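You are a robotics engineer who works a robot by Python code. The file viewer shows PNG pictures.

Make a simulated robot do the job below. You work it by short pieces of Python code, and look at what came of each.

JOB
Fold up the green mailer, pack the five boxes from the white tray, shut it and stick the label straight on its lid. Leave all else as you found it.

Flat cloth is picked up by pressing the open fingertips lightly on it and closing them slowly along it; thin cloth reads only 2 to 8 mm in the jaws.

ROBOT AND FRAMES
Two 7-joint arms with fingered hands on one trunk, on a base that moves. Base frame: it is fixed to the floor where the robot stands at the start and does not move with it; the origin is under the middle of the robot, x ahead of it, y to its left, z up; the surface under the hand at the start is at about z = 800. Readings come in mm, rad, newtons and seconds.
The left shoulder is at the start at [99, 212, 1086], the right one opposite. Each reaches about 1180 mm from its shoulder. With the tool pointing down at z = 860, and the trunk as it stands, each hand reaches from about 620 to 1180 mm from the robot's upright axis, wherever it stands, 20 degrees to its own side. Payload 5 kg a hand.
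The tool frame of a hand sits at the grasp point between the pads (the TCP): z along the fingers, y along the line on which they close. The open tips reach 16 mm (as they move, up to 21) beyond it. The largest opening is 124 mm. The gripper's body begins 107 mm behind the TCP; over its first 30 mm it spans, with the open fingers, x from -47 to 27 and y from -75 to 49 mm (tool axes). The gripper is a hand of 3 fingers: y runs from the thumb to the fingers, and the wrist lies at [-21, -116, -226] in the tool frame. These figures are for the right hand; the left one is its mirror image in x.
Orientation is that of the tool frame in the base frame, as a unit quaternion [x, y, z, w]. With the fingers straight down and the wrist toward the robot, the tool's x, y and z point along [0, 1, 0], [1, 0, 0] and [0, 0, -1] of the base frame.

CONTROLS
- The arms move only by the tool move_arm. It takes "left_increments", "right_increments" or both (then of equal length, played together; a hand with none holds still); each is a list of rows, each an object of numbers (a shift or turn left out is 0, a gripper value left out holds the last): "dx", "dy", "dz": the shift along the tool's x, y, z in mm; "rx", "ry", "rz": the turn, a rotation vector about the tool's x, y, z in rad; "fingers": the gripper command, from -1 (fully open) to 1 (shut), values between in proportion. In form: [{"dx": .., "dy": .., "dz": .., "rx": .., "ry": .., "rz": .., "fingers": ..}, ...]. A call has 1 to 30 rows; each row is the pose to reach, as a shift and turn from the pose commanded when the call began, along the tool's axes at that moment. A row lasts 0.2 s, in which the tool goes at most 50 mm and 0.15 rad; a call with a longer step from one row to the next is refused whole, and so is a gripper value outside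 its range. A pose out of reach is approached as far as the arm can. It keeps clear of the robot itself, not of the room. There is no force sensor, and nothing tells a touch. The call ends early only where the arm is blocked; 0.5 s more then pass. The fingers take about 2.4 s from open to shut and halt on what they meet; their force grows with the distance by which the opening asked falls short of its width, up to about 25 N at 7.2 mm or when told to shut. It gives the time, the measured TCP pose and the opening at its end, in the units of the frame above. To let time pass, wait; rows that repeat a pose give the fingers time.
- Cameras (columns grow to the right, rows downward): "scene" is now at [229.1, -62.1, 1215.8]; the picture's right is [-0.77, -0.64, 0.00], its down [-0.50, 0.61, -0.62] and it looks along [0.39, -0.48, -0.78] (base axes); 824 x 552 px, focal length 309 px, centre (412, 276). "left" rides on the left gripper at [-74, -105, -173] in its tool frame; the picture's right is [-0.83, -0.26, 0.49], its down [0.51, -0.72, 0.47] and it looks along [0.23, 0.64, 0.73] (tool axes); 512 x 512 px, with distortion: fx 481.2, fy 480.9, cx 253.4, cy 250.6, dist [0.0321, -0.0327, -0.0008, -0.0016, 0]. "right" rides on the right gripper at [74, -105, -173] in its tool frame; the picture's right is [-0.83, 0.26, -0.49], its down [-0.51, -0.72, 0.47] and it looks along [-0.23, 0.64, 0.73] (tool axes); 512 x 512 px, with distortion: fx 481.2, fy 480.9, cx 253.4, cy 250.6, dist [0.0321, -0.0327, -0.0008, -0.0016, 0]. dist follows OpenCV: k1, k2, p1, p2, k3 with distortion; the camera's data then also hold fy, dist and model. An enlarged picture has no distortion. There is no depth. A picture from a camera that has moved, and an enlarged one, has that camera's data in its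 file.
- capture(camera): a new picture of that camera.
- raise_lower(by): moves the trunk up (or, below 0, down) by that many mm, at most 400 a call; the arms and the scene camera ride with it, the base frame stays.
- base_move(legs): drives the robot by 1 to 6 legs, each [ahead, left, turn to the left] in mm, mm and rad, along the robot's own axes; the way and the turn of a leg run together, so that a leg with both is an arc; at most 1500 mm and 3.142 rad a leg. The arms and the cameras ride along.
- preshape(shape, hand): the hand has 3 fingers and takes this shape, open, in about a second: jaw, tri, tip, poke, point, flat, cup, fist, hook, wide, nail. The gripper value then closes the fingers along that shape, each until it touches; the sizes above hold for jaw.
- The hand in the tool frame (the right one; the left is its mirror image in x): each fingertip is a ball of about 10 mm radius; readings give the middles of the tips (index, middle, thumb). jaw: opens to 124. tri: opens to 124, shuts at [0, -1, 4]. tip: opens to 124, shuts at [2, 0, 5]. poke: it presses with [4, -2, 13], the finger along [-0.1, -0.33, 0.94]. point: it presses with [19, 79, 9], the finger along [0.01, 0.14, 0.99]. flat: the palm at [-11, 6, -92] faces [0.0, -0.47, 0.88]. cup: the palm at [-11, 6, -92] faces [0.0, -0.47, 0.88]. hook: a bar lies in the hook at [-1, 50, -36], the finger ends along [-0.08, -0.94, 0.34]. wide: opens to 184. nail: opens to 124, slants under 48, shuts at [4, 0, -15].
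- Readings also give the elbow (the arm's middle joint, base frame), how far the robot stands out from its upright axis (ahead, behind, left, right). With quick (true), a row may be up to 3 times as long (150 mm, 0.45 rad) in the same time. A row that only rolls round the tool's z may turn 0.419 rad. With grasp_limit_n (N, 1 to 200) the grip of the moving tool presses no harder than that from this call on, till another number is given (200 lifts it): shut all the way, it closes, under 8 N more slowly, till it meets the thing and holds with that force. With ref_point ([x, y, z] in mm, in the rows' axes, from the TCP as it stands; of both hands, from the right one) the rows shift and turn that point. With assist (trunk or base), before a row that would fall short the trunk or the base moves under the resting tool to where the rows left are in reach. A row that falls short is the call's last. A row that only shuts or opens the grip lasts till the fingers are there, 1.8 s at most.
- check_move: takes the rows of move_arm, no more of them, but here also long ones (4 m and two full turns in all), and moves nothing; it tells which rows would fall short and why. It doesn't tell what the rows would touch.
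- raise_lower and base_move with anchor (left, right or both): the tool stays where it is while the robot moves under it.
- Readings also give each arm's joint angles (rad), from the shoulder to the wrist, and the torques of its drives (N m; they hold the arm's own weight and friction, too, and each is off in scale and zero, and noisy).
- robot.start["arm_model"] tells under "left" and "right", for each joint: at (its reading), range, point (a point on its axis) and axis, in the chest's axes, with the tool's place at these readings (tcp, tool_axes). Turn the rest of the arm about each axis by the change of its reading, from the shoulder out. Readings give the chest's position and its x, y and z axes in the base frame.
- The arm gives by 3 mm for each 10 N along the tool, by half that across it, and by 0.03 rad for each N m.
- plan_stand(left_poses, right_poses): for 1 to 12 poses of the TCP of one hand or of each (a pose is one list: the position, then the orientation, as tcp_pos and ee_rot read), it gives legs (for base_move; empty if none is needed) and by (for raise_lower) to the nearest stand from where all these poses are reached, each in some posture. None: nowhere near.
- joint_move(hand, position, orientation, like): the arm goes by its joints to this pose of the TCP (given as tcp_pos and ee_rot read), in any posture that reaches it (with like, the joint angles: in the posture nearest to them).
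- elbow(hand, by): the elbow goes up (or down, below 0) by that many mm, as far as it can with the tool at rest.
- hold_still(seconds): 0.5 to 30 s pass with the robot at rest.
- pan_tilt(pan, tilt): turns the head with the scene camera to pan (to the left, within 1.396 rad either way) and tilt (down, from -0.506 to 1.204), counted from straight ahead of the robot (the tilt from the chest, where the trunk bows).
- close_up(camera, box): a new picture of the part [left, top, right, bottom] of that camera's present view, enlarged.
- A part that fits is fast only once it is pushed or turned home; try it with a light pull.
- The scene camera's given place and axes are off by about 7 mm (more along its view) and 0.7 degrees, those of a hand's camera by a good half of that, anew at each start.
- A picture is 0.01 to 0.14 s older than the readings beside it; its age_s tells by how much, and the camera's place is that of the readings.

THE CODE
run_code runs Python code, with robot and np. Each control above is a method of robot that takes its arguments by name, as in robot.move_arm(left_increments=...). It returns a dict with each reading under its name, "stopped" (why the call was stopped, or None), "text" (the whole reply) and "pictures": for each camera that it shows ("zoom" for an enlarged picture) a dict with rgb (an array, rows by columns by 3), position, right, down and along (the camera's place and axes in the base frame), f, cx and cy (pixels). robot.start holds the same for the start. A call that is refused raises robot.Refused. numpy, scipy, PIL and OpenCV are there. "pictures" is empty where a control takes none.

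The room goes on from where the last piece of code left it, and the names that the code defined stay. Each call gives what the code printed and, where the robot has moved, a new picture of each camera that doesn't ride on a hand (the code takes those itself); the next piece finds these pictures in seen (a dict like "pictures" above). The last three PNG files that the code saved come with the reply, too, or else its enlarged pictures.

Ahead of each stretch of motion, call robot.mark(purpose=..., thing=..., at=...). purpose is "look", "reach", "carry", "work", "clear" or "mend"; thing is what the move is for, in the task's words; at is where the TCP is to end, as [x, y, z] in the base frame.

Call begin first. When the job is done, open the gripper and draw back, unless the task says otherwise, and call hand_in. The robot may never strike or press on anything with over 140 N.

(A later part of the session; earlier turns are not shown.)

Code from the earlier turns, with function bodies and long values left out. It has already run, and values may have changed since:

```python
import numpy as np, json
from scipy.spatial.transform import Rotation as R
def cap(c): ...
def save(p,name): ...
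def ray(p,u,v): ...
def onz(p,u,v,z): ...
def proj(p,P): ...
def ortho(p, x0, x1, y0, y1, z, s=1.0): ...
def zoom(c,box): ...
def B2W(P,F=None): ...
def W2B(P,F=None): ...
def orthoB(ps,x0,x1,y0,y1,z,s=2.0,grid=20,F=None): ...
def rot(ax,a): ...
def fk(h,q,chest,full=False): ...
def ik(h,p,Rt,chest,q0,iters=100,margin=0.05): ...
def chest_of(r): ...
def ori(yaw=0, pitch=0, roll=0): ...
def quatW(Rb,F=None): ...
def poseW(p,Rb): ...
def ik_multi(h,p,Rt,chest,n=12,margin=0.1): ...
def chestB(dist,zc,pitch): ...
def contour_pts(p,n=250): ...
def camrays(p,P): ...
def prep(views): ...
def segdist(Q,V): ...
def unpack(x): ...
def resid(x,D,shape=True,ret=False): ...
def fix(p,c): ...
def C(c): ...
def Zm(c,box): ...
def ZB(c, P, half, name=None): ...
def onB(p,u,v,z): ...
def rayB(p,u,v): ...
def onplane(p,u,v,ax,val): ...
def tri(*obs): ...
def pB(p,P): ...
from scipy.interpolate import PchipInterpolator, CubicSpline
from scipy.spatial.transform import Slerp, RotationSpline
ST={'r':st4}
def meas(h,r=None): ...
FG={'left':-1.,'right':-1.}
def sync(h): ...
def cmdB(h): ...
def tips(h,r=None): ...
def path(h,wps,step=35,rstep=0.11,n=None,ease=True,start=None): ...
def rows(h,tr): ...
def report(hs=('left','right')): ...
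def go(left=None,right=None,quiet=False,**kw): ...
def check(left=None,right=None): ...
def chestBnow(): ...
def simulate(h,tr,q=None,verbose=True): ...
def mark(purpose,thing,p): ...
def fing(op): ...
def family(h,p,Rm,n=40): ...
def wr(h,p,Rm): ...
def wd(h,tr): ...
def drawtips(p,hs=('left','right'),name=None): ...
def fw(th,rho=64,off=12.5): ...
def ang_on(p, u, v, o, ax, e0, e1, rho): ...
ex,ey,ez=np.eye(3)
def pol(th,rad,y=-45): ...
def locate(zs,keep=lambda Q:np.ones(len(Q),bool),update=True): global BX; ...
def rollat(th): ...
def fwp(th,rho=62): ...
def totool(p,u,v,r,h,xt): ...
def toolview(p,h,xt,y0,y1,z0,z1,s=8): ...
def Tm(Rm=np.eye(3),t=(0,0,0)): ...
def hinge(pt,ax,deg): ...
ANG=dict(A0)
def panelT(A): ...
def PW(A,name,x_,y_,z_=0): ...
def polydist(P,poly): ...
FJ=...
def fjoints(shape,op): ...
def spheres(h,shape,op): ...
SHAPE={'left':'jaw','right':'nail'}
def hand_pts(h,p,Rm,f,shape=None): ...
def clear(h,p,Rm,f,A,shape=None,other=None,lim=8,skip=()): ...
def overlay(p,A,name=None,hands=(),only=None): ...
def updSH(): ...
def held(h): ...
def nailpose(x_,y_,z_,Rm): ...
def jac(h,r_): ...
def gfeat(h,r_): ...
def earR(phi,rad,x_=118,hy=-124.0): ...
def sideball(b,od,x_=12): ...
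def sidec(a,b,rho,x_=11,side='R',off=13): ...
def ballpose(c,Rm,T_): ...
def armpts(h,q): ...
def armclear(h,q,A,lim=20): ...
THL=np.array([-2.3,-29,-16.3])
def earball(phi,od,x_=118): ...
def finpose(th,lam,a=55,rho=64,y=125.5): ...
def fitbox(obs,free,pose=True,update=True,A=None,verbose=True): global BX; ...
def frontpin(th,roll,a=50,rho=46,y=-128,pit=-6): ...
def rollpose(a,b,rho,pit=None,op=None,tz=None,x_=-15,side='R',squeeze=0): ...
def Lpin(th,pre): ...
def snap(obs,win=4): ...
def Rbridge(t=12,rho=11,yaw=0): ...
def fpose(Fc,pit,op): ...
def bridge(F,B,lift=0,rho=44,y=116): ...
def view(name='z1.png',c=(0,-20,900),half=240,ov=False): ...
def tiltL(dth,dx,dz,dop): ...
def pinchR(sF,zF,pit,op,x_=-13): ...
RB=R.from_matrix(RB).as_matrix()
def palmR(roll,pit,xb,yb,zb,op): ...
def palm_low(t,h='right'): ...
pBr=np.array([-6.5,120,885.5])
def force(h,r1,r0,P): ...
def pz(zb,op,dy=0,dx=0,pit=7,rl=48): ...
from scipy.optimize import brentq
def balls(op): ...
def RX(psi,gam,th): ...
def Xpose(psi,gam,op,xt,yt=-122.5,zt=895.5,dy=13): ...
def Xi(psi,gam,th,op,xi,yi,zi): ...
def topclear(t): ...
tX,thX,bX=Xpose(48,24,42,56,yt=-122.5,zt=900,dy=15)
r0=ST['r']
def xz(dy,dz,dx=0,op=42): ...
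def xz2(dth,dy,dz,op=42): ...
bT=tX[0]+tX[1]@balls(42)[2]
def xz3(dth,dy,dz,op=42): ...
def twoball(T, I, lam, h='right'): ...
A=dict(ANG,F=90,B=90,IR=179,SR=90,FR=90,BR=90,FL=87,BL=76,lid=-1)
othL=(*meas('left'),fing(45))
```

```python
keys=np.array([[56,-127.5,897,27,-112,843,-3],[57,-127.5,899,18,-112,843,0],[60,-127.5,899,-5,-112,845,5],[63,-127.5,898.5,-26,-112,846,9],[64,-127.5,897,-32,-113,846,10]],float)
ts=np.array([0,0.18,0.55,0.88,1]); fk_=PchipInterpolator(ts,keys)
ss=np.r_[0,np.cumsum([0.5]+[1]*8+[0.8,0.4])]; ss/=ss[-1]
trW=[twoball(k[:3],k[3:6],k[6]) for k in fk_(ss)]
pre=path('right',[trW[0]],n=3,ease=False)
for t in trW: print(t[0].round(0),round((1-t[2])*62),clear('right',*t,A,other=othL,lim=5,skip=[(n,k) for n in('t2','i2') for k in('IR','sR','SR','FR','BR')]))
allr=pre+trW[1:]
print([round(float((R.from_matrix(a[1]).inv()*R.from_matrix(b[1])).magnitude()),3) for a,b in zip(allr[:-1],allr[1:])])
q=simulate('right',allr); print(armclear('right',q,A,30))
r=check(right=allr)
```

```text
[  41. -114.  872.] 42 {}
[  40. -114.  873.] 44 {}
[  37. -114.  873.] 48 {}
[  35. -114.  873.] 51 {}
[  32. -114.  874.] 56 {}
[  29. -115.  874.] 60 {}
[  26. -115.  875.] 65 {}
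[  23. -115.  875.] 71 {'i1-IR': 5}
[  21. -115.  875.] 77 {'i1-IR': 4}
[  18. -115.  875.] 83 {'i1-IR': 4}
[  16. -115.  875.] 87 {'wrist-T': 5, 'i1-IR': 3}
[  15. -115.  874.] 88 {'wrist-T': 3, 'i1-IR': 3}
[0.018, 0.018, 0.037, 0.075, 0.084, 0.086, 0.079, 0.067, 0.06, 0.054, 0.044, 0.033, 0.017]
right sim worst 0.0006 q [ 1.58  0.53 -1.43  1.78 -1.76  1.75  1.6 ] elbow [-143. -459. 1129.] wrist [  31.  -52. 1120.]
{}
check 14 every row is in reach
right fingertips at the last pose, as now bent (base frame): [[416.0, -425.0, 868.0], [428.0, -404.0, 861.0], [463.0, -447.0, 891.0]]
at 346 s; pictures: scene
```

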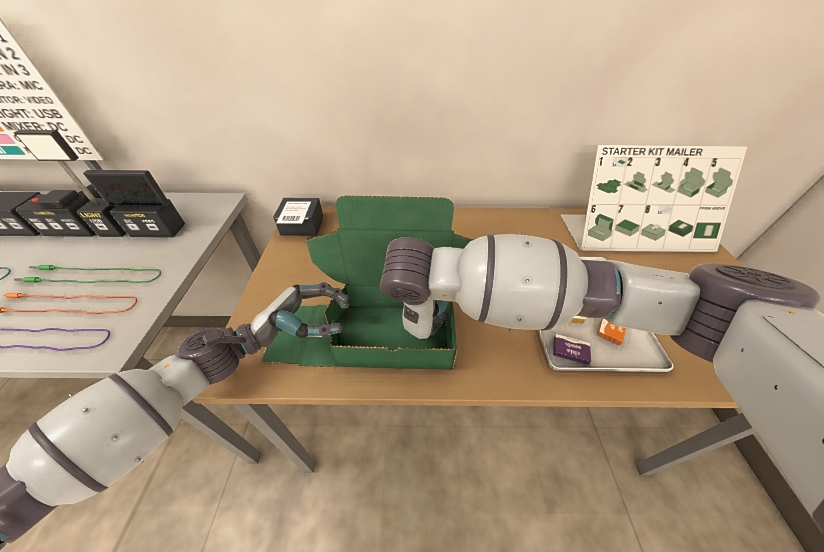

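```python
A['B']=91
keys=np.array([[56,-127.5,897,27,-112,843,-3],[55,-127.5,899,16,-112,843,0],[53,-127.5,899,-10,-112,843,5],[51,-127.5,898.5,-31,-112,843,9],[50,-127.5,897,-37,-113,843,10]],float)
fk_=PchipInterpolator(ts,keys); trW=[twoball(k[:3],k[3:6],k[6]) for k in fk_(ss)]
pre=path('right',[trW[0]],n=3,ease=False); allr=pre+trW[1:]
cl=[clear('right',*t,A,other=othL,lim=14,skip=[(n,k) for n in('t2','i2','i1','i0','t1','m2') for k in('IR','sR','SR','FR','BR')]) for t in trW]
print(cl[-1],(1-trW[-1][2])*62)
assert min([v for c in cl for v in c.values()]+[9])>=5
mark('work','right inner wall of the mailer into its slots',trW[-1][0])
go(right=allr,left=[(pBr+[0,0,1.5],RB,fing(47))])
r0=ST['r']; tW=trW[-1]
zt=ZB('left',(65,-122,885),30,'z2.png'); zb=ZB('left',(45,-122,804),28,'z3.png'); ZB('scene',(0,-122,860),90,'z1.png');
```

```text
{'i0-F': 7, 'i1-F': 7, 'm0-F': 6, 'm1-F': 6} 82.17836824474863
L tcp [ -6.4 120.3 891.4] err [0.1 0.3 4.4] rot err [-0.001 -0.007 -0.003] open 47.6 elbow [-507.  537.  984.]
   tips [[23.9, 112.6, 904.4], [28.6, 116.5, 880.7], [-40.6, 118.5, 884.4]] q [0.473, 0.909, -0.511, 1.829, -0.524, 0.457, 2.634]
R tcp [   4.1 -114.   872.8] err [-1.8  1.   0.2] rot err [ 0.002 -0.006 -0.004] open 84.2 elbow [-142. -462. 1124.]
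   tips [[-41.0, -111.3, 841.5], [-28.6, -90.1, 839.8], [48.7, -126.9, 897.3]] q [1.573, 0.541, -1.447, 1.848, -1.824, 1.744, 1.696]
at 350 s; pictures: scene, z2.png, z3.png, z1.png
```

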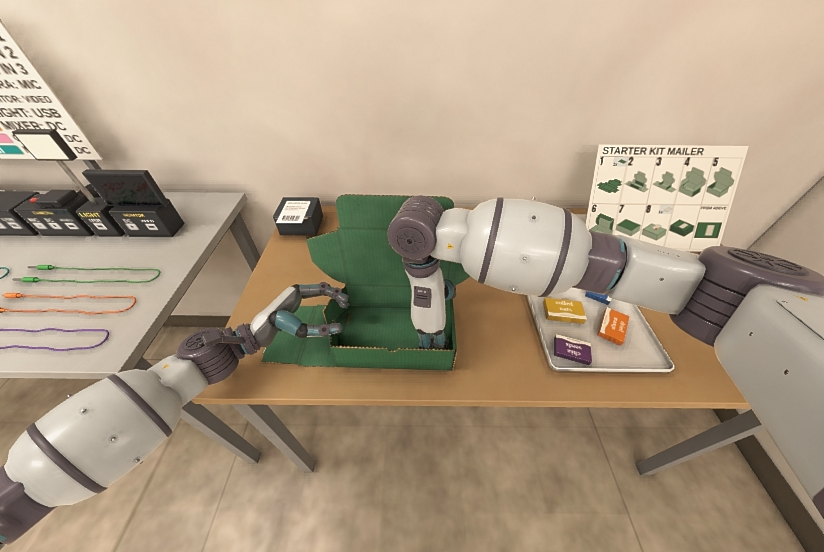

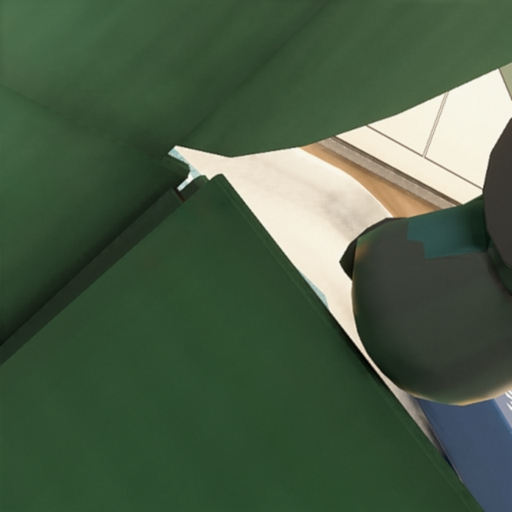

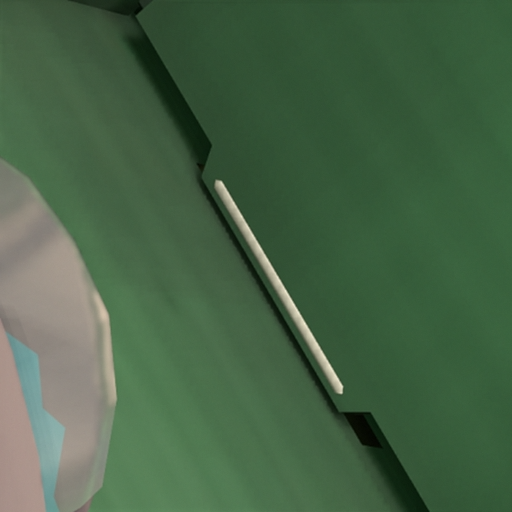

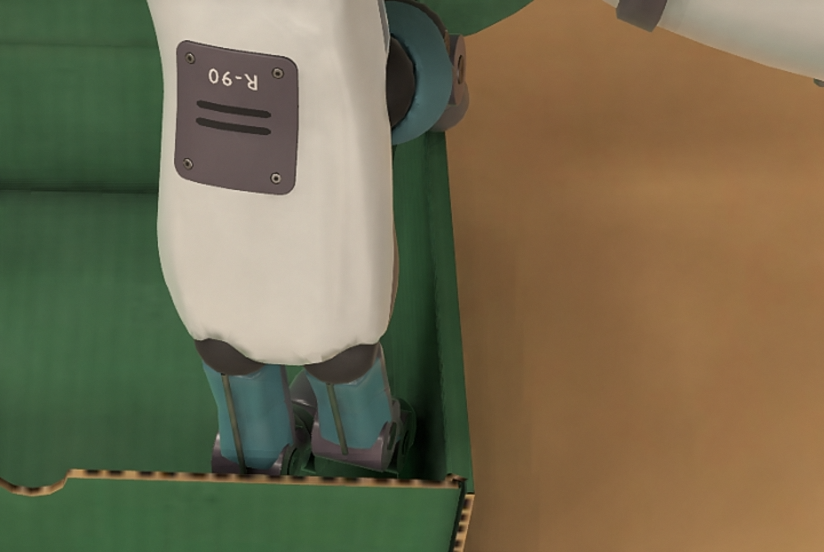

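```python
save(C('right'),'z1.png'); zr=ZB('right',(45,-126,888),30,'z2.png'); print(W2B(zr['position']))
print(pB(zr,np.vstack([tips('right')[2],[20,-125.4,885],[75,-125.4,885]])).round(0))
```

```text
[ -10.09292244 -146.22728564 1084.89423799]
[[252. 325.]
 [293.  45.]
 [226. 524.]]
at 350 s; pictures: z1.png, z2.png
```

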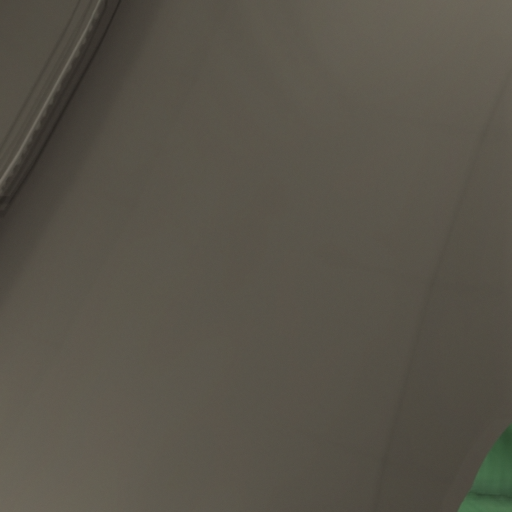

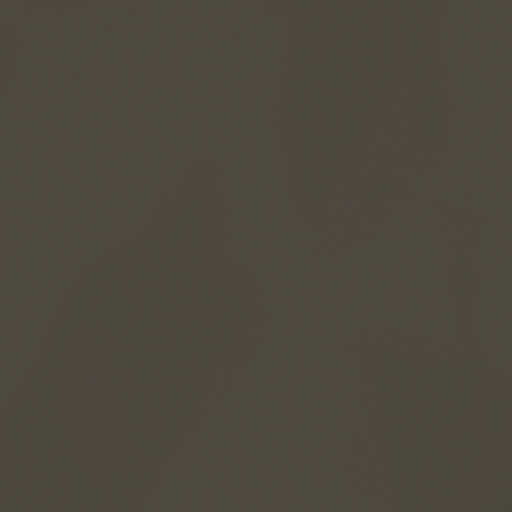

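```python
def tw(dyT,dyI,dz,sq=0):
    t=twoball((50,-127.5+dyT,897+dz),(-37,-113+dyI,843+dz),10); return (t[0],t[1],t[2]+2*sq/124)
go(right=[tw(0,-1,-3),tw(0,-2,-8),tw(0,-2.5,-13),tw(0,-2.5,-17,1)])
print(force('right',ST['r'],r0,tips('right')[2]))
zt=ZB('left',(65,-122,885),30,'z2.png'); zb=ZB('left',(45,-122,804),28,'z3.png')
```

```text
R tcp [   2.5 -115.2  862.9] err [-3.3  1.1  7.3] rot err [-0.01  -0.028 -0.008] open 83.4 elbow [-141. -461. 1122.]
   tips [[-38.3, -113.6, 831.9], [-29.3, -92.9, 829.2], [50.0, -129.6, 893.4]] q [1.564, 0.541, -1.466, 1.861, -1.866, 1.733, 1.686]
(array([  5.6,  -1.4, -16.6]), array([ 0.6, -0.2,  0.8, -1.4,  0.2,  0. , -0. ]))
at 351 s; pictures: scene, z2.png, z3.png
```

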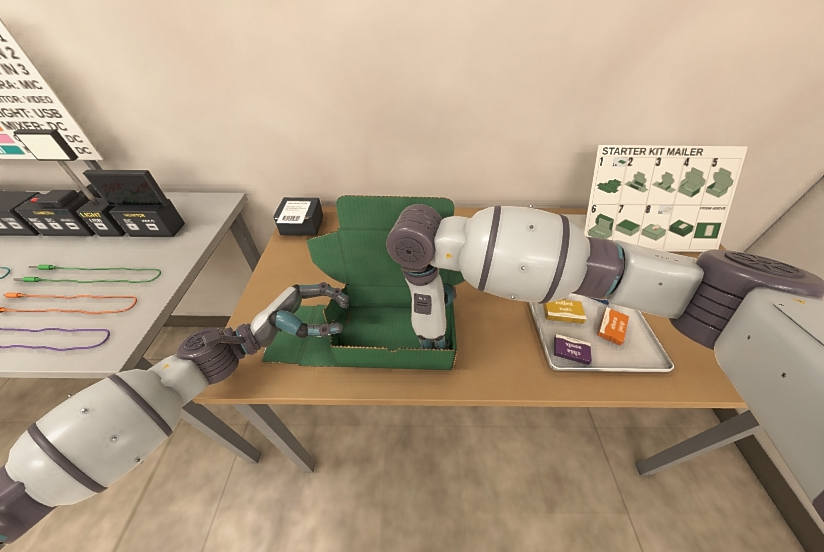

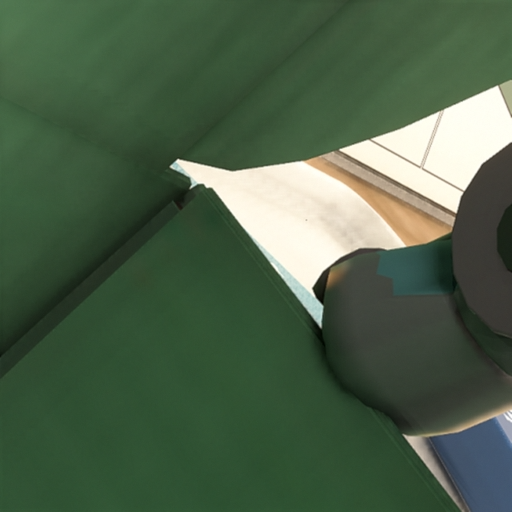

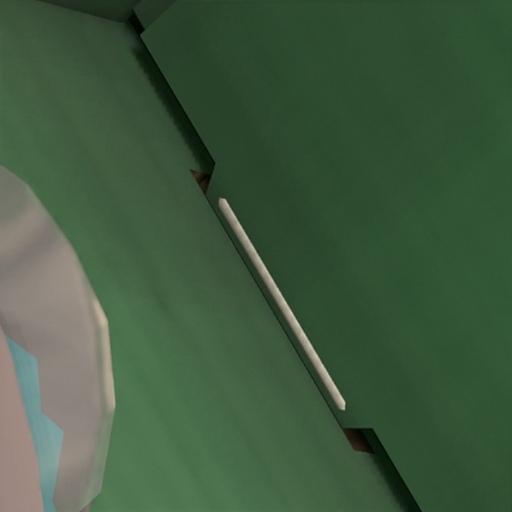

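```python
go(right=[tw(1,-2.5,-22,2),tw(2,-2.5,-27,3.5),tw(3,-2.5,-32,5),tw(3.5,-2.5,-35,6)])
print(force('right',ST['r'],r0,tips('right')[2]))
zt=ZB('left',(65,-122,885),30,'z2.png'); zb=ZB('left',(45,-122,804),28,'z3.png')
```

```text
R tcp [   1.2 -112.   855.2] err [-4.3  2.5 17.6] rot err [-0.015 -0.072 -0.007] open 83.4 elbow [-142. -461. 1117.]
   tips [[-35.7, -114.1, 824.8], [-27.0, -91.6, 821.5], [50.5, -129.7, 891.4]] q [1.559, 0.538, -1.489, 1.878, -1.923, 1.719, 1.677]
(array([  9.3,  -2.3, -39.5]), array([ 0.1, -0. ,  1.3, -1.4,  0.3,  0.1, -0.1]))
at 352 s; pictures: scene, z2.png, z3.png
```

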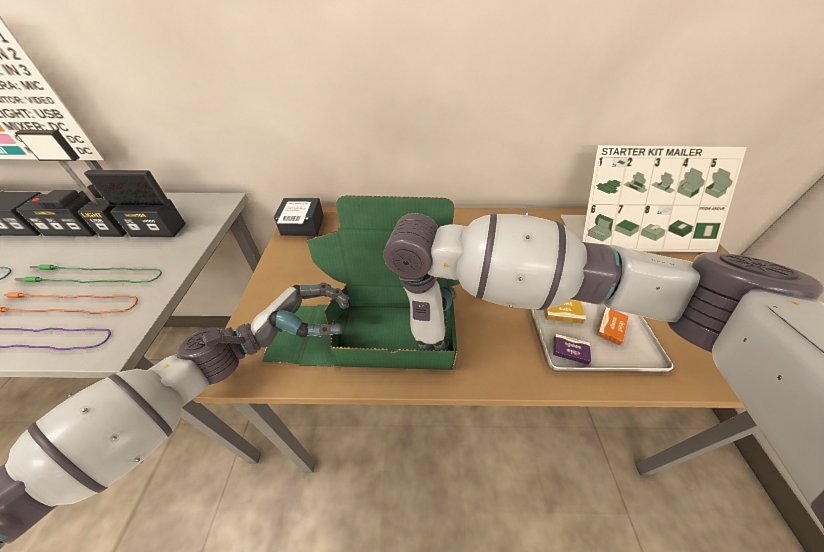

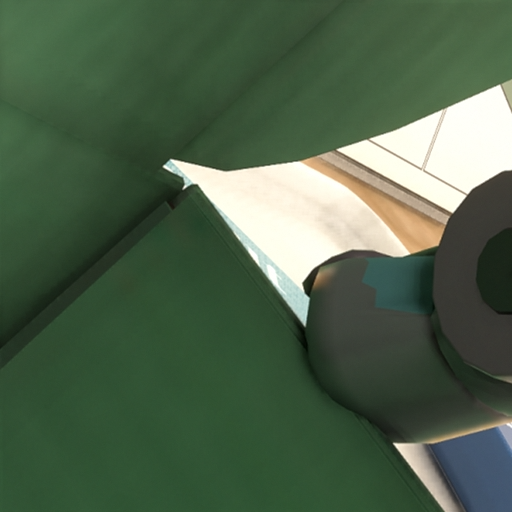

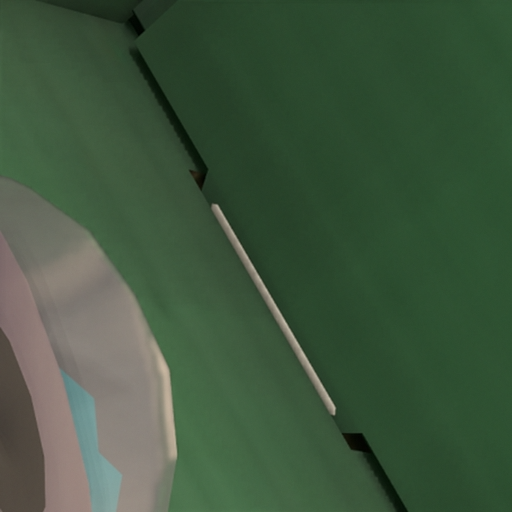

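```python
go(right=[tw(4.5,-2.5,-38,7),tw(5.5,-2.3,-41,8),tw(6,-2,-43,9)])
print(force('right',ST['r'],r0,tips('right')[2])); report(['left'])
zt=ZB('left',(65,-122,885),30,'z2.png'); zb=ZB('left',(45,-122,804),28,'z3.png')
```

```text
R tcp [   1.4 -107.9  851.9] err [-4.   5.2 22.3] rot err [-0.021 -0.088 -0.017] open 85.4 elbow [-140. -459. 1114.]
   tips [[-35.0, -110.7, 820.9], [-26.5, -88.1, 817.6], [50.9, -128.1, 892.6]] q [1.555, 0.534, -1.499, 1.881, -1.948, 1.714, 1.67]
(array([ 11. ,  -1.2, -47.7]), array([ 0.4,  0.9,  1.9, -1.6,  0.4,  0. , -0.1]))
L tcp [-10.5 120.4 891.2] err [-4.   0.4  4.2] rot err [-0.001  0.004 -0.003] open 46.9 elbow [-505.  538.  985.]
   tips [[19.9, 112.7, 903.9], [24.9, 115.4, 879.6], [-45.3, 117.1, 886.6]] q [0.478, 0.915, -0.522, 1.827, -0.524, 0.456, 2.648]
at 353 s; pictures: scene, z2.png, z3.png
```

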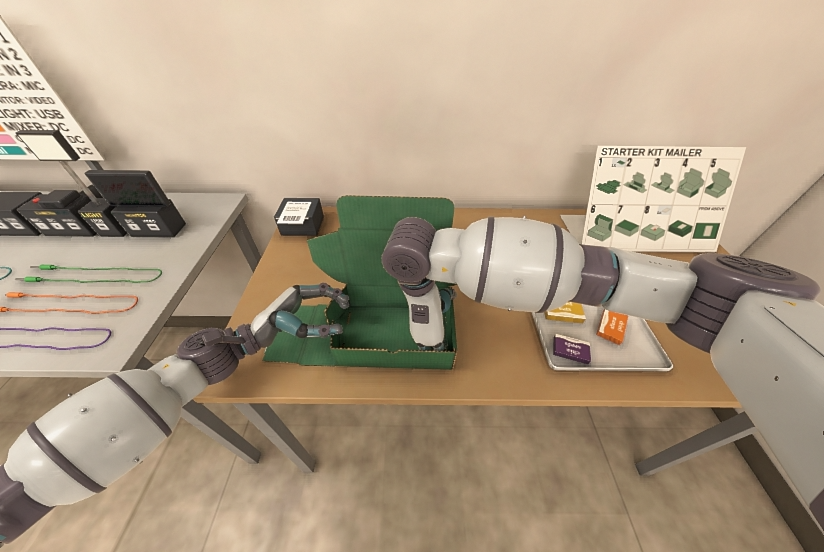

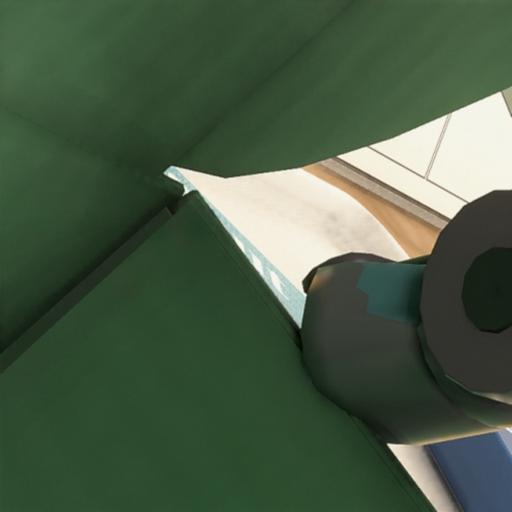

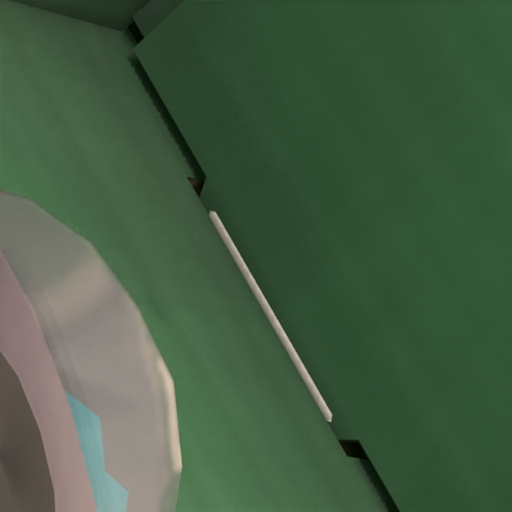

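```python
go(right=[tw(6,-4.5,-43,9),tw(6.3,-7,-43,9),tw(6.5,-8.5,-43,9)])
print(force('right',ST['r'],r0,tips('right')[2]))
zt=ZB('left',(65,-122,885),30,'z2.png'); zb=ZB('left',(45,-122,804),28,'z3.png')
```

```text
R tcp [   1.2 -110.5  851.7] err [-3.8  5.6 22.1] rot err [-0.017 -0.087 -0.03 ] open 85.3 elbow [-147. -463. 1117.]
   tips [[-34.5, -115.0, 821.2], [-28.0, -92.8, 817.4], [52.0, -129.2, 892.9]] q [1.559, 0.543, -1.508, 1.895, -1.957, 1.712, 1.614]
(array([ 10.4,  -4.2, -47. ]), array([ 1.3, -0.7,  1.7, -2.5,  0.1, -0.9,  0.8]))
at 355 s; pictures: scene, z2.png, z3.png
```

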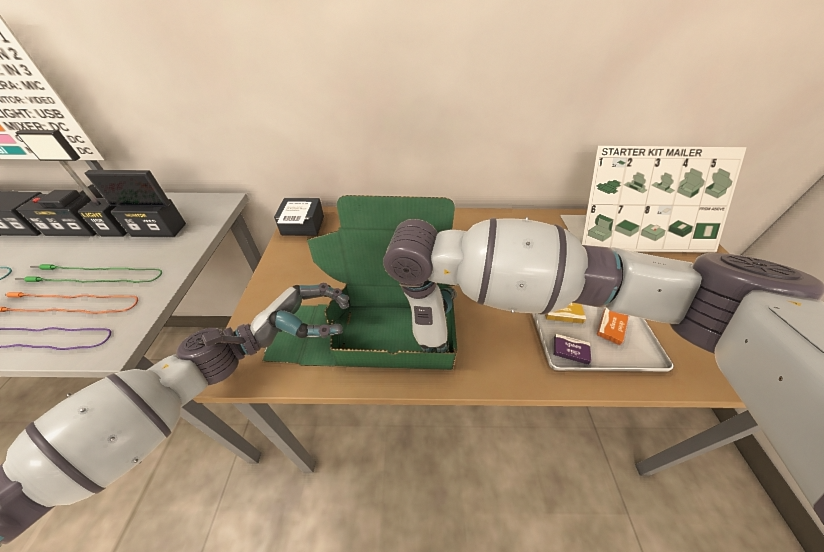

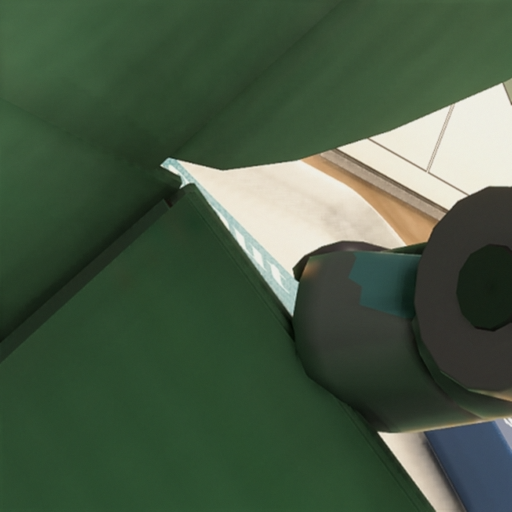

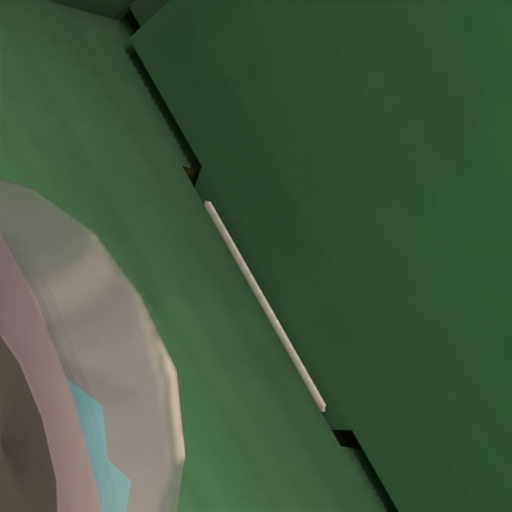

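```python
mark('work','check that the right inner wall holds',tw(0,4,4)[0])
go(right=[tw(5,-3,-34,6),tw(3,0,-23,3),tw(1,2,-12,1),tw(0,4,-3,0),tw(0,5,5,0)])
zt=ZB('left',(65,-122,885),30,'z2.png'); zb=ZB('left',(45,-122,804),28,'z3.png')
```

```text
R tcp [   5.6 -111.6  878.9] err [-0.6  0.9  1.3] rot err [-0.004 -0.008 -0.004] open 81.1 elbow [-140. -457. 1122.]
   tips [[-36.4, -107.0, 849.6], [-26.2, -85.7, 845.8], [49.6, -127.6, 903.3]] q [1.569, 0.531, -1.426, 1.84, -1.815, 1.763, 1.744]
at 356 s; pictures: scene, z2.png, z3.png
```

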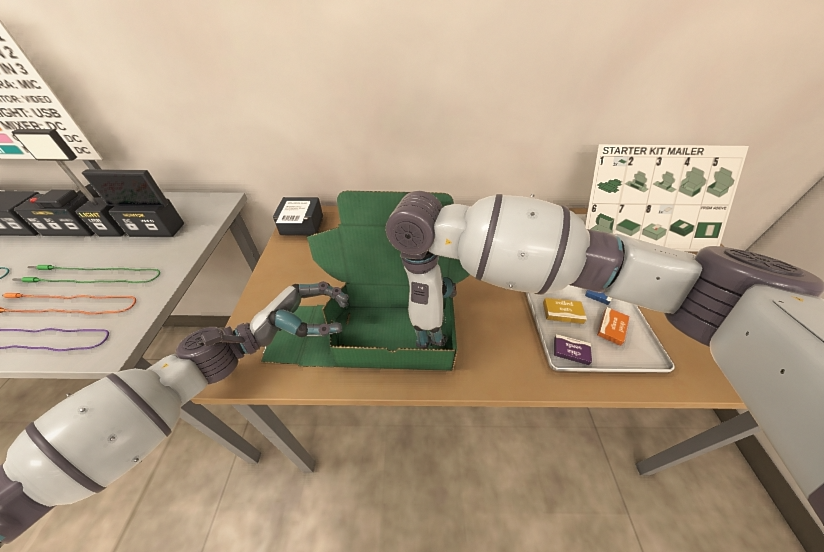

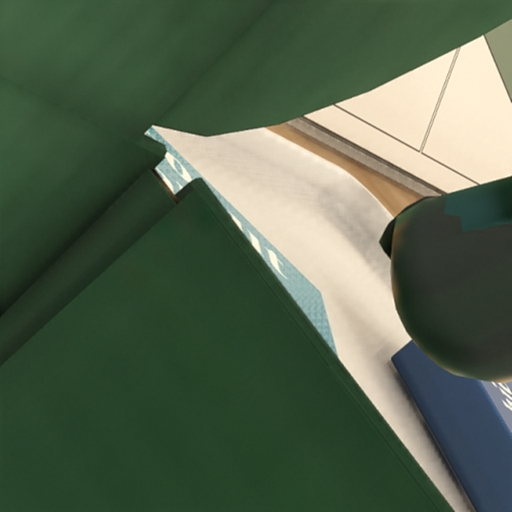

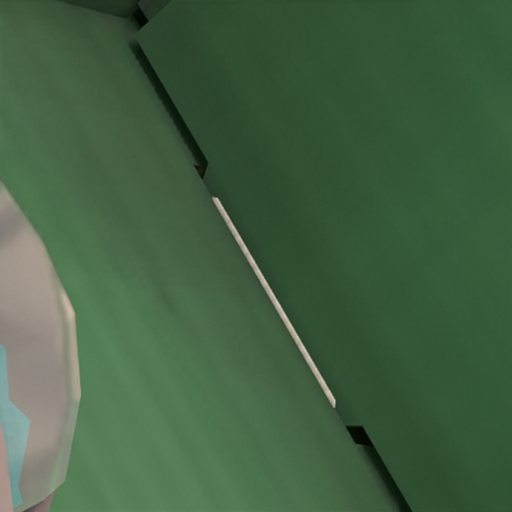

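```python
ANG.update(F=85,B=86,IR=180,SR=90,FR=90,BR=90,FL=87,BL=74,lid=-1)
print(THL,{k:v.round(1).tolist() for k,v in fjoints('nail',36).items()},sorted(FJ['nail']))
RH=ori(45,0,0); pHold=np.array([11,-57,816.5])
p0,R0=cmdB('right'); sl=Slerp([0,1],R.from_matrix([R0,RH]))
trR=path('right',[(p0+[0,14,28],sl(0.05).as_matrix(),fing(70)),(np.array([5,-72,905]),sl(0.5).as_matrix(),fing(20)),(pHold+[0,0,45],sl(0.92).as_matrix(),1),(pHold+[0,0,14],RH,1)],rstep=0.12)
print(len(trR),[(i,c) for i,t in enumerate(trR) for c in [clear('right',*t,ANG,lim=8)] if c]); q=simulate('right',trR); print(armclear('right',q,ANG,30),wd('right',trR)[-1])
print(clear('right',pHold,RH,1,ANG,lim=14))
RS=ori(-90,7.5,0); hov=ballpose((11,312,835),RS,THL)
p0,R0=cmdB('left'); up=(p0+[0,22,30],R0,fing(60))
trL0=path('left',[(p0+[0,4,16],R0,fing(54)),up],n=4)
trL=path('left',[(np.array([8,235,915]),Slerp([0,1],R.from_matrix([R0,RS]))(0.65).as_matrix(),fing(60)),(*hov,fing(36))],start=(up[0],up[1],-1))
print(len(trL),[(i,c) for i,t in enumerate(trL) for c in [clear('left',*t,ANG,shape='nail',lim=8)] if c]); q=simulate('left',trL0+trL); print(armclear('left',q,ANG,30))
r=check(left=trL0+trL,right=trR)
```

```text
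[ -2.3 -29.  -16.3] {'i': [[9.0, 42.0, -97.0], [6.0, 64.0, -47.0], [4.0, 48.0, -19.0], [4.0, 29.0, -14.0]], 'm': [[-16.0, 43.0, -99.0], [-15.0, 40.0, -37.0], [-14.0, 4.0, -39.0], [-13.0, -4.0, -55.0]], 't': [[0.0, -40.0, -100.0], [0.0, -58.0, -60.0], [1.0, -57.0, -23.0], [1.5, -31.0, -16.0]]} [40, 124]
19 []
right sim worst 0.0009 q [ 0.67  0.26 -0.41  2.02 -2.62  1.51  2.98] elbow [-386. -360.  844.] wrist [ -56. -154. 1056.]
{} 549
{'i2-base': -1, 'm2-base': -1, 't2-base': 0, 'i2-table': 2, 'm2-table': 2, 't2-table': 3}
18 []
left sim worst 0.0009 q [ 0.98  1.   -0.73  1.61 -1.29  1.27  1.82] elbow [-386.  560. 1067.] wrist [  35.  425. 1031.]
{}
check 22 every row is in reach
left fingertips at the last pose, as now bent (base frame): [[550.0, -82.0, 821.0], [573.0, -91.0, 821.0], [583.0, -24.0, 814.0]]
right fingertips at the last pose, as now bent (base frame): [[492.0, -342.0, 827.0], [501.0, -364.0, 827.0], [402.0, -391.0, 828.0]]
at 356 s; pictures: scene
```

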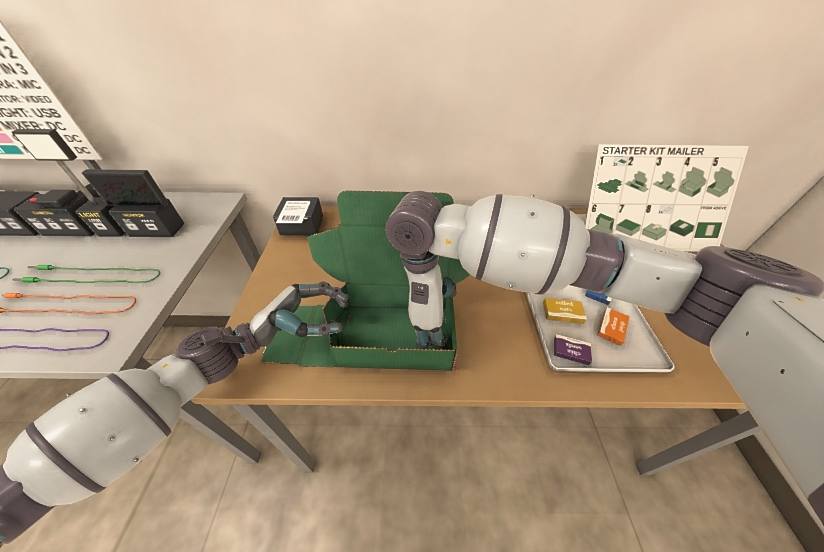

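```python
def rp(a,b,rho,**k): return rollpose(a,b,rho,side='L',x_=-12,**k)
seq=[(42,28,62,dict(pit=30,op=90)),(58,32,62,dict(pit=30,op=90)),(75,40,62,dict(pit=32,op=84)),(90,52,62,dict(pit=36,op=74)),(90,70,62,dict(pit=31,op=72)),(90,95,62,dict(tz=63)),(90,120,62,dict(tz=58)),(90,145,62,dict(tz=52)),(90,165,62,dict(tz=48)),(90,180,62,dict(tz=45))]
for yaw,pit,rl,yy in [(80,5,-8,-55),(90,8,-10,-52),(70,5,-8,-55)]:
    RH=ori(yaw,pit,rl); pHold=np.array([11,yy,816.5])
    p0,R0=cmdB('right'); sl=Slerp([0,1],R.from_matrix([R0,RH]))
    trR=path('right',[(p0+[0,14,24],sl(0.05).as_matrix(),fing(66)),(np.array([5,-72,885]),sl(0.5).as_matrix(),fing(15)),(pHold+[0,0,14],RH,1)],rstep=0.12)
    print(yaw,len(trR),[(i,c) for i,t in enumerate(trR) for c in [clear('right',*t,ANG,lim=6)] if c]); q=simulate('right',trR)
    print(clear('right',pHold,RH,1,ANG,lim=10,skip=('i2','m2','t2')))
    print([ (b,c) for a,b,rho,k in seq for c in [{n:v for n,v in clear('left',*rp(a,b,rho,**k),dict(ANG,SL=a,IL=b,FL=90,BL=90),shape='jaw',other=(pHold,RH,1),lim=25).items() if 'hand' in n}] if c])
for a,b,rho,k in seq:
    t=rp(a,b,rho,**k); print(a,b,t[0].round(0),round((1-t[2])*62),round(np.degrees(np.arcsin(t[1][2,1]))),clear('left',*t,dict(ANG,SL=a,IL=b,FL=90,BL=90),shape='jaw',lim=4))
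```

```text
80 15 []
right sim worst 0.0006 q [ 1.12  0.73 -1.04  1.95 -1.99  0.96  2.69] elbow [-276. -549. 1016.] wrist [ -23. -186. 1046.]
{'tbase-FR': 8, 'tbase-SR': 5, 't0-sR': 8, 'tbase-sR': -1, 't0-IR': 8, 't1-IR': 10, 'tbase-IR': -1}
[(120, {'m0-hand': 23, 'm1-hand': 23}), (145, {'m0-hand': 22, 'm1-hand': 22}), (165, {'i0-hand': 22, 'm0-hand': 18, 'palm-hand': 6}), (180, {'i0-hand': 16, 'm0-hand': 10, 'palm-hand': -3})]
90 14 [(13, {'tbase-sR': 4, 'tbase-IR': 4})]
right sim worst 0.001 q [ 1.12  0.74 -1.03  1.9  -1.81  0.93  2.41] elbow [-276. -549. 1016.] wrist [  -7. -198. 1038.]
{'tbase-FR': 5, 'tbase-BR': 7, 'tbase-SR': 0, 't0-sR': 5, 'tbase-sR': -6, 'thenar-sR': 5, 't0-IR': 5, 't1-IR': 8, 'tbase-IR': -6, 'thenar-IR': 5}
[(145, {'m0-hand': 20, 'm1-hand': 20}), (165, {'i0-hand': 25, 'm0-hand': 20, 'm1-hand': 25, 'palm-hand': 11}), (180, {'cush-hand': 24, 'i0-hand': 16, 'm0-hand': 8, 'palm-hand': -3})]
70 16 []
right sim worst 0.0007 q [ 1.09  0.73 -1.03  2.   -2.18  0.96  2.94] elbow [-285. -549. 1007.] wrist [ -45. -178. 1046.]
{'tbase-FR': 9, 'tbase-SR': 9, 'tbase-sR': 3, 'tbase-IR': 3}
[(120, {'m0-hand': 21, 'm1-hand': 21}), (145, {'m0-hand': 21, 'm1-hand': 21, 'palm-hand': 23}), (165, {'i0-hand': 21, 'm0-hand': 16, 'palm-hand': 3}), (180, {'cush-hand': 23, 'i0-hand': 18, 'm0-hand': 8, 'palm-hand': -5})]
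42 28 [-12. 275. 891.] 90 30 {'i1-IL': 2, 'i2-IL': 1, 'm1-IL': -2, 'm2-IL': -2}
58 32 [-12. 235. 914.] 90 30 {'i2-IL': 1, 'm2-IL': 0}
75 40 [-12. 180. 923.] 84 32 {'i2-IL': 1, 'm2-IL': 0}
90 52 [-12. 125. 911.] 74 36 {'i2-IL': 0, 'm2-IL': 0}
90 70 [-12. 112. 900.] 72 31 {'i2-IL': 0, 'm2-IL': 0}
90 95 [-12. 102. 883.] 65 20 {'t2-SL': 1, 'i2-IL': 0, 'm2-IL': 0}
90 120 [-12. 102. 866.] 58 4 {'t2-SL': 1, 'i2-IL': 0, 'm2-IL': 0}
90 145 [-12. 108. 851.] 45 -12 {'t2-SL': 1, 'i2-IL': 0, 'm2-IL': 0}
90 165 [-12. 115. 842.] 31 -26 {'t1-SL': -1, 't2-SL': 1, 't1-sL': -1, 't2-sL': 3, 'i2-IL': 0, 'm2-IL': 0}
90 180 [-12. 122. 836.] 20 -40 {'i2-FL': 3, 't1-FL': -1, 't2-FL': 0, 'm2-BL': 4, 't1-SL': -8, 't2-SL': -4, 't1-sL': -8, 't2-sL': 0, 'i2-IL': 0, 'm2-IL': 0, 't1-IL': -3, 't2-IL': 3}
at 356 s; pictures: none, as the robot has not moved
```

```python
RH=ori(85,2,-8); pHold=np.array([11,-47,816.5])
p0,R0=cmdB('right'); sl=Slerp([0,1],R.from_matrix([R0,RH]))
trR=path('right',[(p0+[0,14,20],sl(0.05).as_matrix(),fing(66)),(np.array([5,-66,880]),sl(0.5).as_matrix(),fing(15)),(pHold+[0,0,12],RH,1)],n=len(trL))
bad=[(i,c) for i,t in enumerate(trR) for c in [clear('right',*t,ANG,lim=5)] if c]; print(bad,clear('right',pHold,RH,1,ANG,lim=10,skip=('i2','m2','t2')))
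assert not bad
mark('reach','left side flap of the mailer',hov[0])
go(left=trL0,quiet=True)
ST['r']=robot.preshape(shape='nail',hand='left'); SHAPE['left']='nail'; FG['left']=-1
go(left=trL,right=trR)
zs=view('z1.png',c=(0,80,840),half=170); zl=ZB('left',(0,280,802),70,'z2.png'); save(C('right'),'z3.png')
```

```text
[] {'tbase-sR': 9, 'tbase-IR': 9}
L tcp [ 14.3 281.  822.2] err [ 1.  -0.1 -0.4] rot err [-0.002  0.006 -0.002] open 36.9 elbow [-383.  563. 1068.]
   tips [[9.8, 255.2, 841.3], [27.7, 292.6, 878.4], [11.9, 311.7, 835.1]] q [0.986, 1.002, -0.74, 1.607, -1.286, 1.274, 1.819]
R tcp [  9.9 -48.  828.7] err [-1.1 -1.   0.2] rot err [ 0.001 -0.     0.   ] open 0.0 elbow [-258. -537. 1020.]
   tips [[1.1, -40.7, 822.2], [26.0, -48.0, 827.8], [9.8, -53.2, 827.0]] q [1.175, 0.707, -1.077, 1.918, -1.946, 1.018, 2.613]
at 364 s; pictures: scene, z1.png, z2.png, z3.png
```

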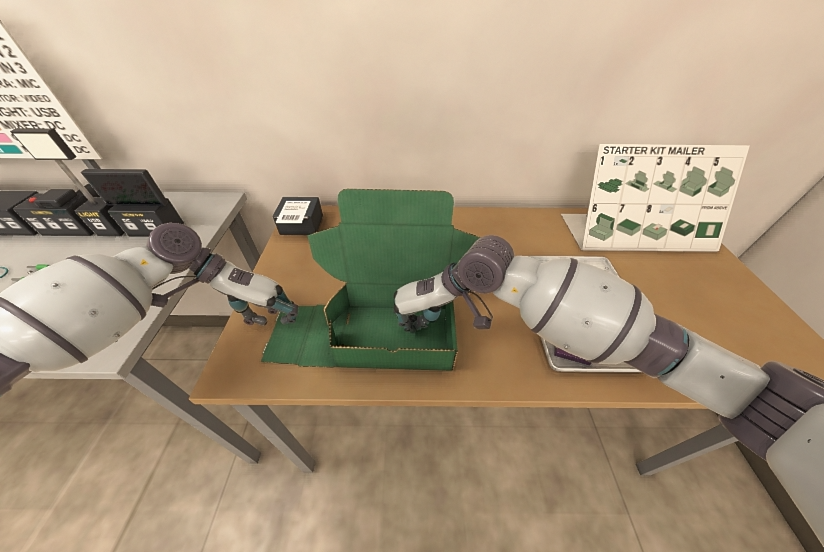

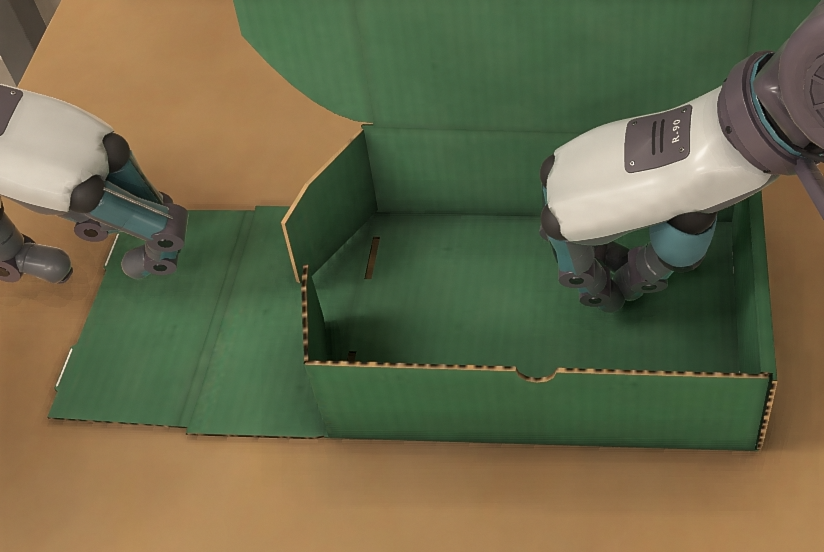

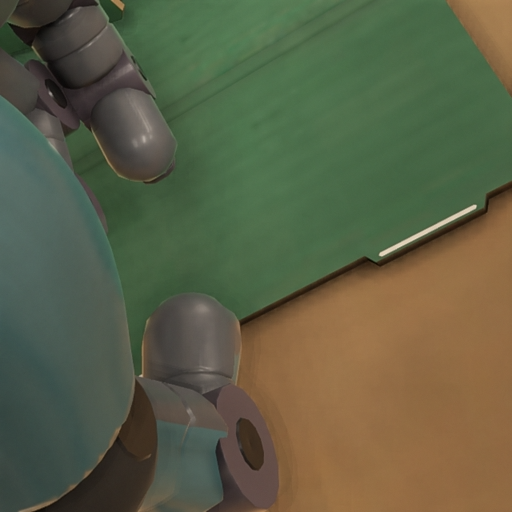

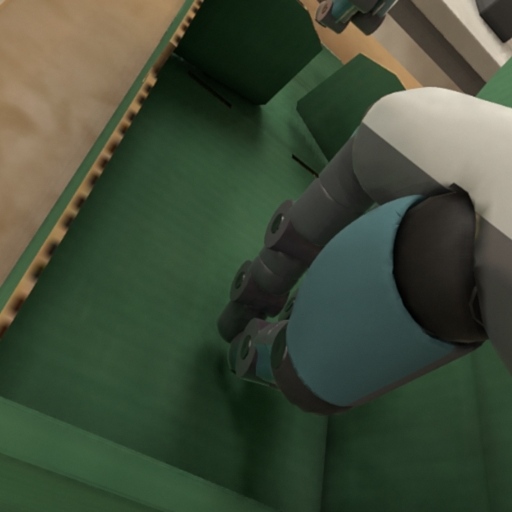

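```python
obs=[(zs,'base',(62,120,1.5),(380,237)),(zs,'base',(26,120,1.5),(372,279)),(zs,'base',(26,124.3,1.5),(365,279)),(zs,'base',(-26,120,1.5),(356,352)),
(zs,'F',(-84.5,125,-1.5),(329,438)),(zs,'F',(-84.5,-125,-1.5),(756,449)),(zs,'F',(-164.5,125),(306,363)),(zs,'F',(-164.5,-125),(770,376)),
(zs,'B',(166,125.5),(364,126)),(zs,'BL',(148,205),(283,223)),(zs,'FL',(-147,205),(304,267)),(zs,'SL',(85.3,209.5,1.5),(255,207)),(zs,'SL',(-85.3,209.5,1.5),(187,433)),(zs,'IL',(-78.3,295.4,1.5),(49,417))]
fitbox(obs,['F','B','FL','BL'])
for uv in [(243,320),(365,257),(487,195),(511,182),(378,263),(486,208)]: print(uv,onB(zl,*uv,802.5).round(1))
report()
```

```text
pose [-1.9 -3.2] -0.26 from start [ 4.7 24.2] -1.25 {'F': 91.1, 'B': 85.4, 'FL': 74.4, 'BL': 61.5} res [0.6 1.  0.7 1.8 1.3 1.3 0.8 0.6 1.4 0.1 0.3 1.5 0.8 0.7]
(243, 320) [  9.5 298.5 802.5]
(365, 257) [-26.5 298.4 802.5]
(487, 195) [-59.5 298.6 802.5]
(511, 182) [-65.8 298.4 802.5]
(378, 263) [-28.8 301.6 802.5]
(486, 208) [-57.7 301.6 802.5]
L tcp [ 14.9 284.3 822.2] err [ 1.  -0.1 -0.4] rot err [-0.002  0.006 -0.002] open 36.9 elbow [-384.  564. 1068.]
   tips [[10.5, 258.5, 841.3], [28.2, 296.0, 878.4], [12.3, 315.0, 835.1]] q [0.986, 1.002, -0.74, 1.607, -1.286, 1.274, 1.819]
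R tcp [ 12.  -44.7 828.7] err [-1.1 -1.   0.2] rot err [ 0.001 -0.     0.   ] open 0.0 elbow [-254. -535. 1020.]
   tips [[3.2, -37.4, 822.2], [28.1, -44.6, 827.8], [11.9, -49.9, 827.0]] q [1.175, 0.707, -1.077, 1.918, -1.946, 1.018, 2.613]
at 364 s; pictures: none, as the robot has not moved
```

```python
def earpt(phi,r=55,hz=60,off=11.5): 
    return PW(dict(ANG,BL=phi),'BL',84.5+hz,125.5+r,-off)
RH=ori(85,2,-12); pHold=np.array([-36,-46,816.5])
print(clear('right',pHold,RH,1,ANG,lim=10,skip=('i2','m2','t2')))
def earpose(phi,r,yaw=-82,pit=42,rl=10,dz=0,op=30):
    return (*ballpose(earpt(phi,r,56)+[0,0,dz],ori(yaw,pit,rl),THL),fing(op))
st=[(50,74),(62,74),(80,74),(100,72),(120,62),(140,56),(158,54),(171,54)]
for phi,r in st:
    t=earpose(phi,r); fl=max(74,min(phi,105)) if phi<=100 else 86
    print(phi,earpt(phi,r,56).round(0),clear('left',*t,dict(ANG,BL=max(phi,61.5),FL=fl),other=(pHold,RH,1),lim=7))
```

```text
{'tbase-F': 8}
50 [ 40. 182. 861.] {}
62 [ 29. 170. 862.] {'t2-BL': 2}
80 [ 18. 150. 862.] {'t2-BL': 2}
100 [ 16. 124. 863.] {'t2-BL': 1}
120 [ 30. 104. 862.] {'t2-BL': 1}
140 [ 44.  90. 860.] {'t2-BL': 0}
158 [ 58.  80. 859.] {'m0-lid': 5, 'm1-lid': 5, 't2-BL': 0}
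171 [ 69.  74. 858.] {'m1-B': 6, 'cush-lid': 7, 'i1-lid': 6, 'i2-lid': 6, 'm0-lid': -6, 'm1-lid': -6, 'm2-lid': -1, 't1-BL': 5, 't2-BL': -1}
at 364 s; pictures: none, as the robot has not moved
```

```python
def bp(c,yaw=-88,pit=42,rl=20,op=30): return (*ballpose(c,ori(yaw,pit,rl),THL),fing(op))
key=[(bp((-12,215,858),pit=30,rl=12),61.5,74),(bp((-20,168,860)),61.5,74),(bp((-20,124,860)),61.5,100),(bp((-12,150,860)),61.5,86),(bp((0,178,860)),61.5,86),(bp((24,184,861)),61.5,86)]
for phi,r in [(64,72),(85,72),(110,66),(135,58),(155,55),(170,55),(150,55),(122,58)]:
    key.append((bp(earpt(phi,r,56),yaw=-88-max(0,phi-130)*0.15,rl=20+max(0,phi-130)*0.1),phi,86))
key.append((bp(earpt(100,58,56)+[0,0,14]),100,86)); key.append((bp(earpt(85,58,56)+[0,0,36]),85,86))
for t,bl,fl in key: print(bl,fl,(t[0]+t[1]@THL).round(0),clear('left',*t,dict(ANG,BL=bl,FL=fl),other=(pHold,RH,1),lim=7))
trE=path('left',[k[0] for k in key],step=28)
hov=(*ballpose((-11,311,822),RS,THL),fing(36))
trE2=path('left',[bp((10,235,890),pit=25,rl=10),hov],start=trE[-1])
print(len(trE),len(trE2),[(i,c) for i,t in enumerate(trE2) for c in [clear('left',*t,dict(ANG,BL=85,FL=86),lim=5)] if c])
q=simulate('left',trE); print(armclear('left',q,ANG,30)); q=simulate('left',trE[:len(trE)*3//4]); print(armclear('left',q,ANG,30),min(wd('left',trE)))
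r=check(left=trE+trE2)
```

```text
61.5 74 [-12. 215. 858.] {}
61.5 74 [-20. 168. 860.] {}
61.5 100 [-20. 124. 860.] {'t2-FL': 0}
61.5 86 [-12. 150. 860.] {}
61.5 86 [  0. 178. 860.] {}
61.5 86 [ 24. 184. 861.] {}
64 86 [ 29. 167. 862.] {'t2-BL': 2}
85 86 [ 18. 143. 862.] {'t2-BL': 2}
110 86 [ 23. 114. 862.] {'t2-BL': 1}
135 86 [ 40.  93. 861.] {'t2-BL': 0}
155 86 [ 55.  81. 860.] {'t2-BL': 0}
170 86 [ 68.  73. 858.] {'t1-B': 7, 'm1-lid': 6, 't1-BL': 2, 't2-BL': -1}
150 86 [ 52.  84. 860.] {'t2-BL': 0}
122 86 [ 34. 105. 861.] {'t2-BL': 1}
100 86 [ 30. 127. 876.] {'t2-BL': 2}
85 86 [ 32. 142. 897.] {}
21 8 []
left sim worst 0.0003 q [ 0.72  0.86 -0.51  1.81 -0.96  0.8   1.56] elbow [-428.  523.  983.] wrist [-24. 342. 991.]
{}
left sim worst 0.0002 q [ 0.72  0.78 -0.57  1.78 -1.02  0.76  1.54] elbow [-419.  497.  959.] wrist [-22. 299. 955.]
{} 604
check 29 every row is in reach
left fingertips at the last pose, as now bent (base frame): [[534.0, -73.0, 827.0], [563.0, -44.0, 864.0], [555.0, -21.0, 822.0]]
at 364 s; pictures: scene
```

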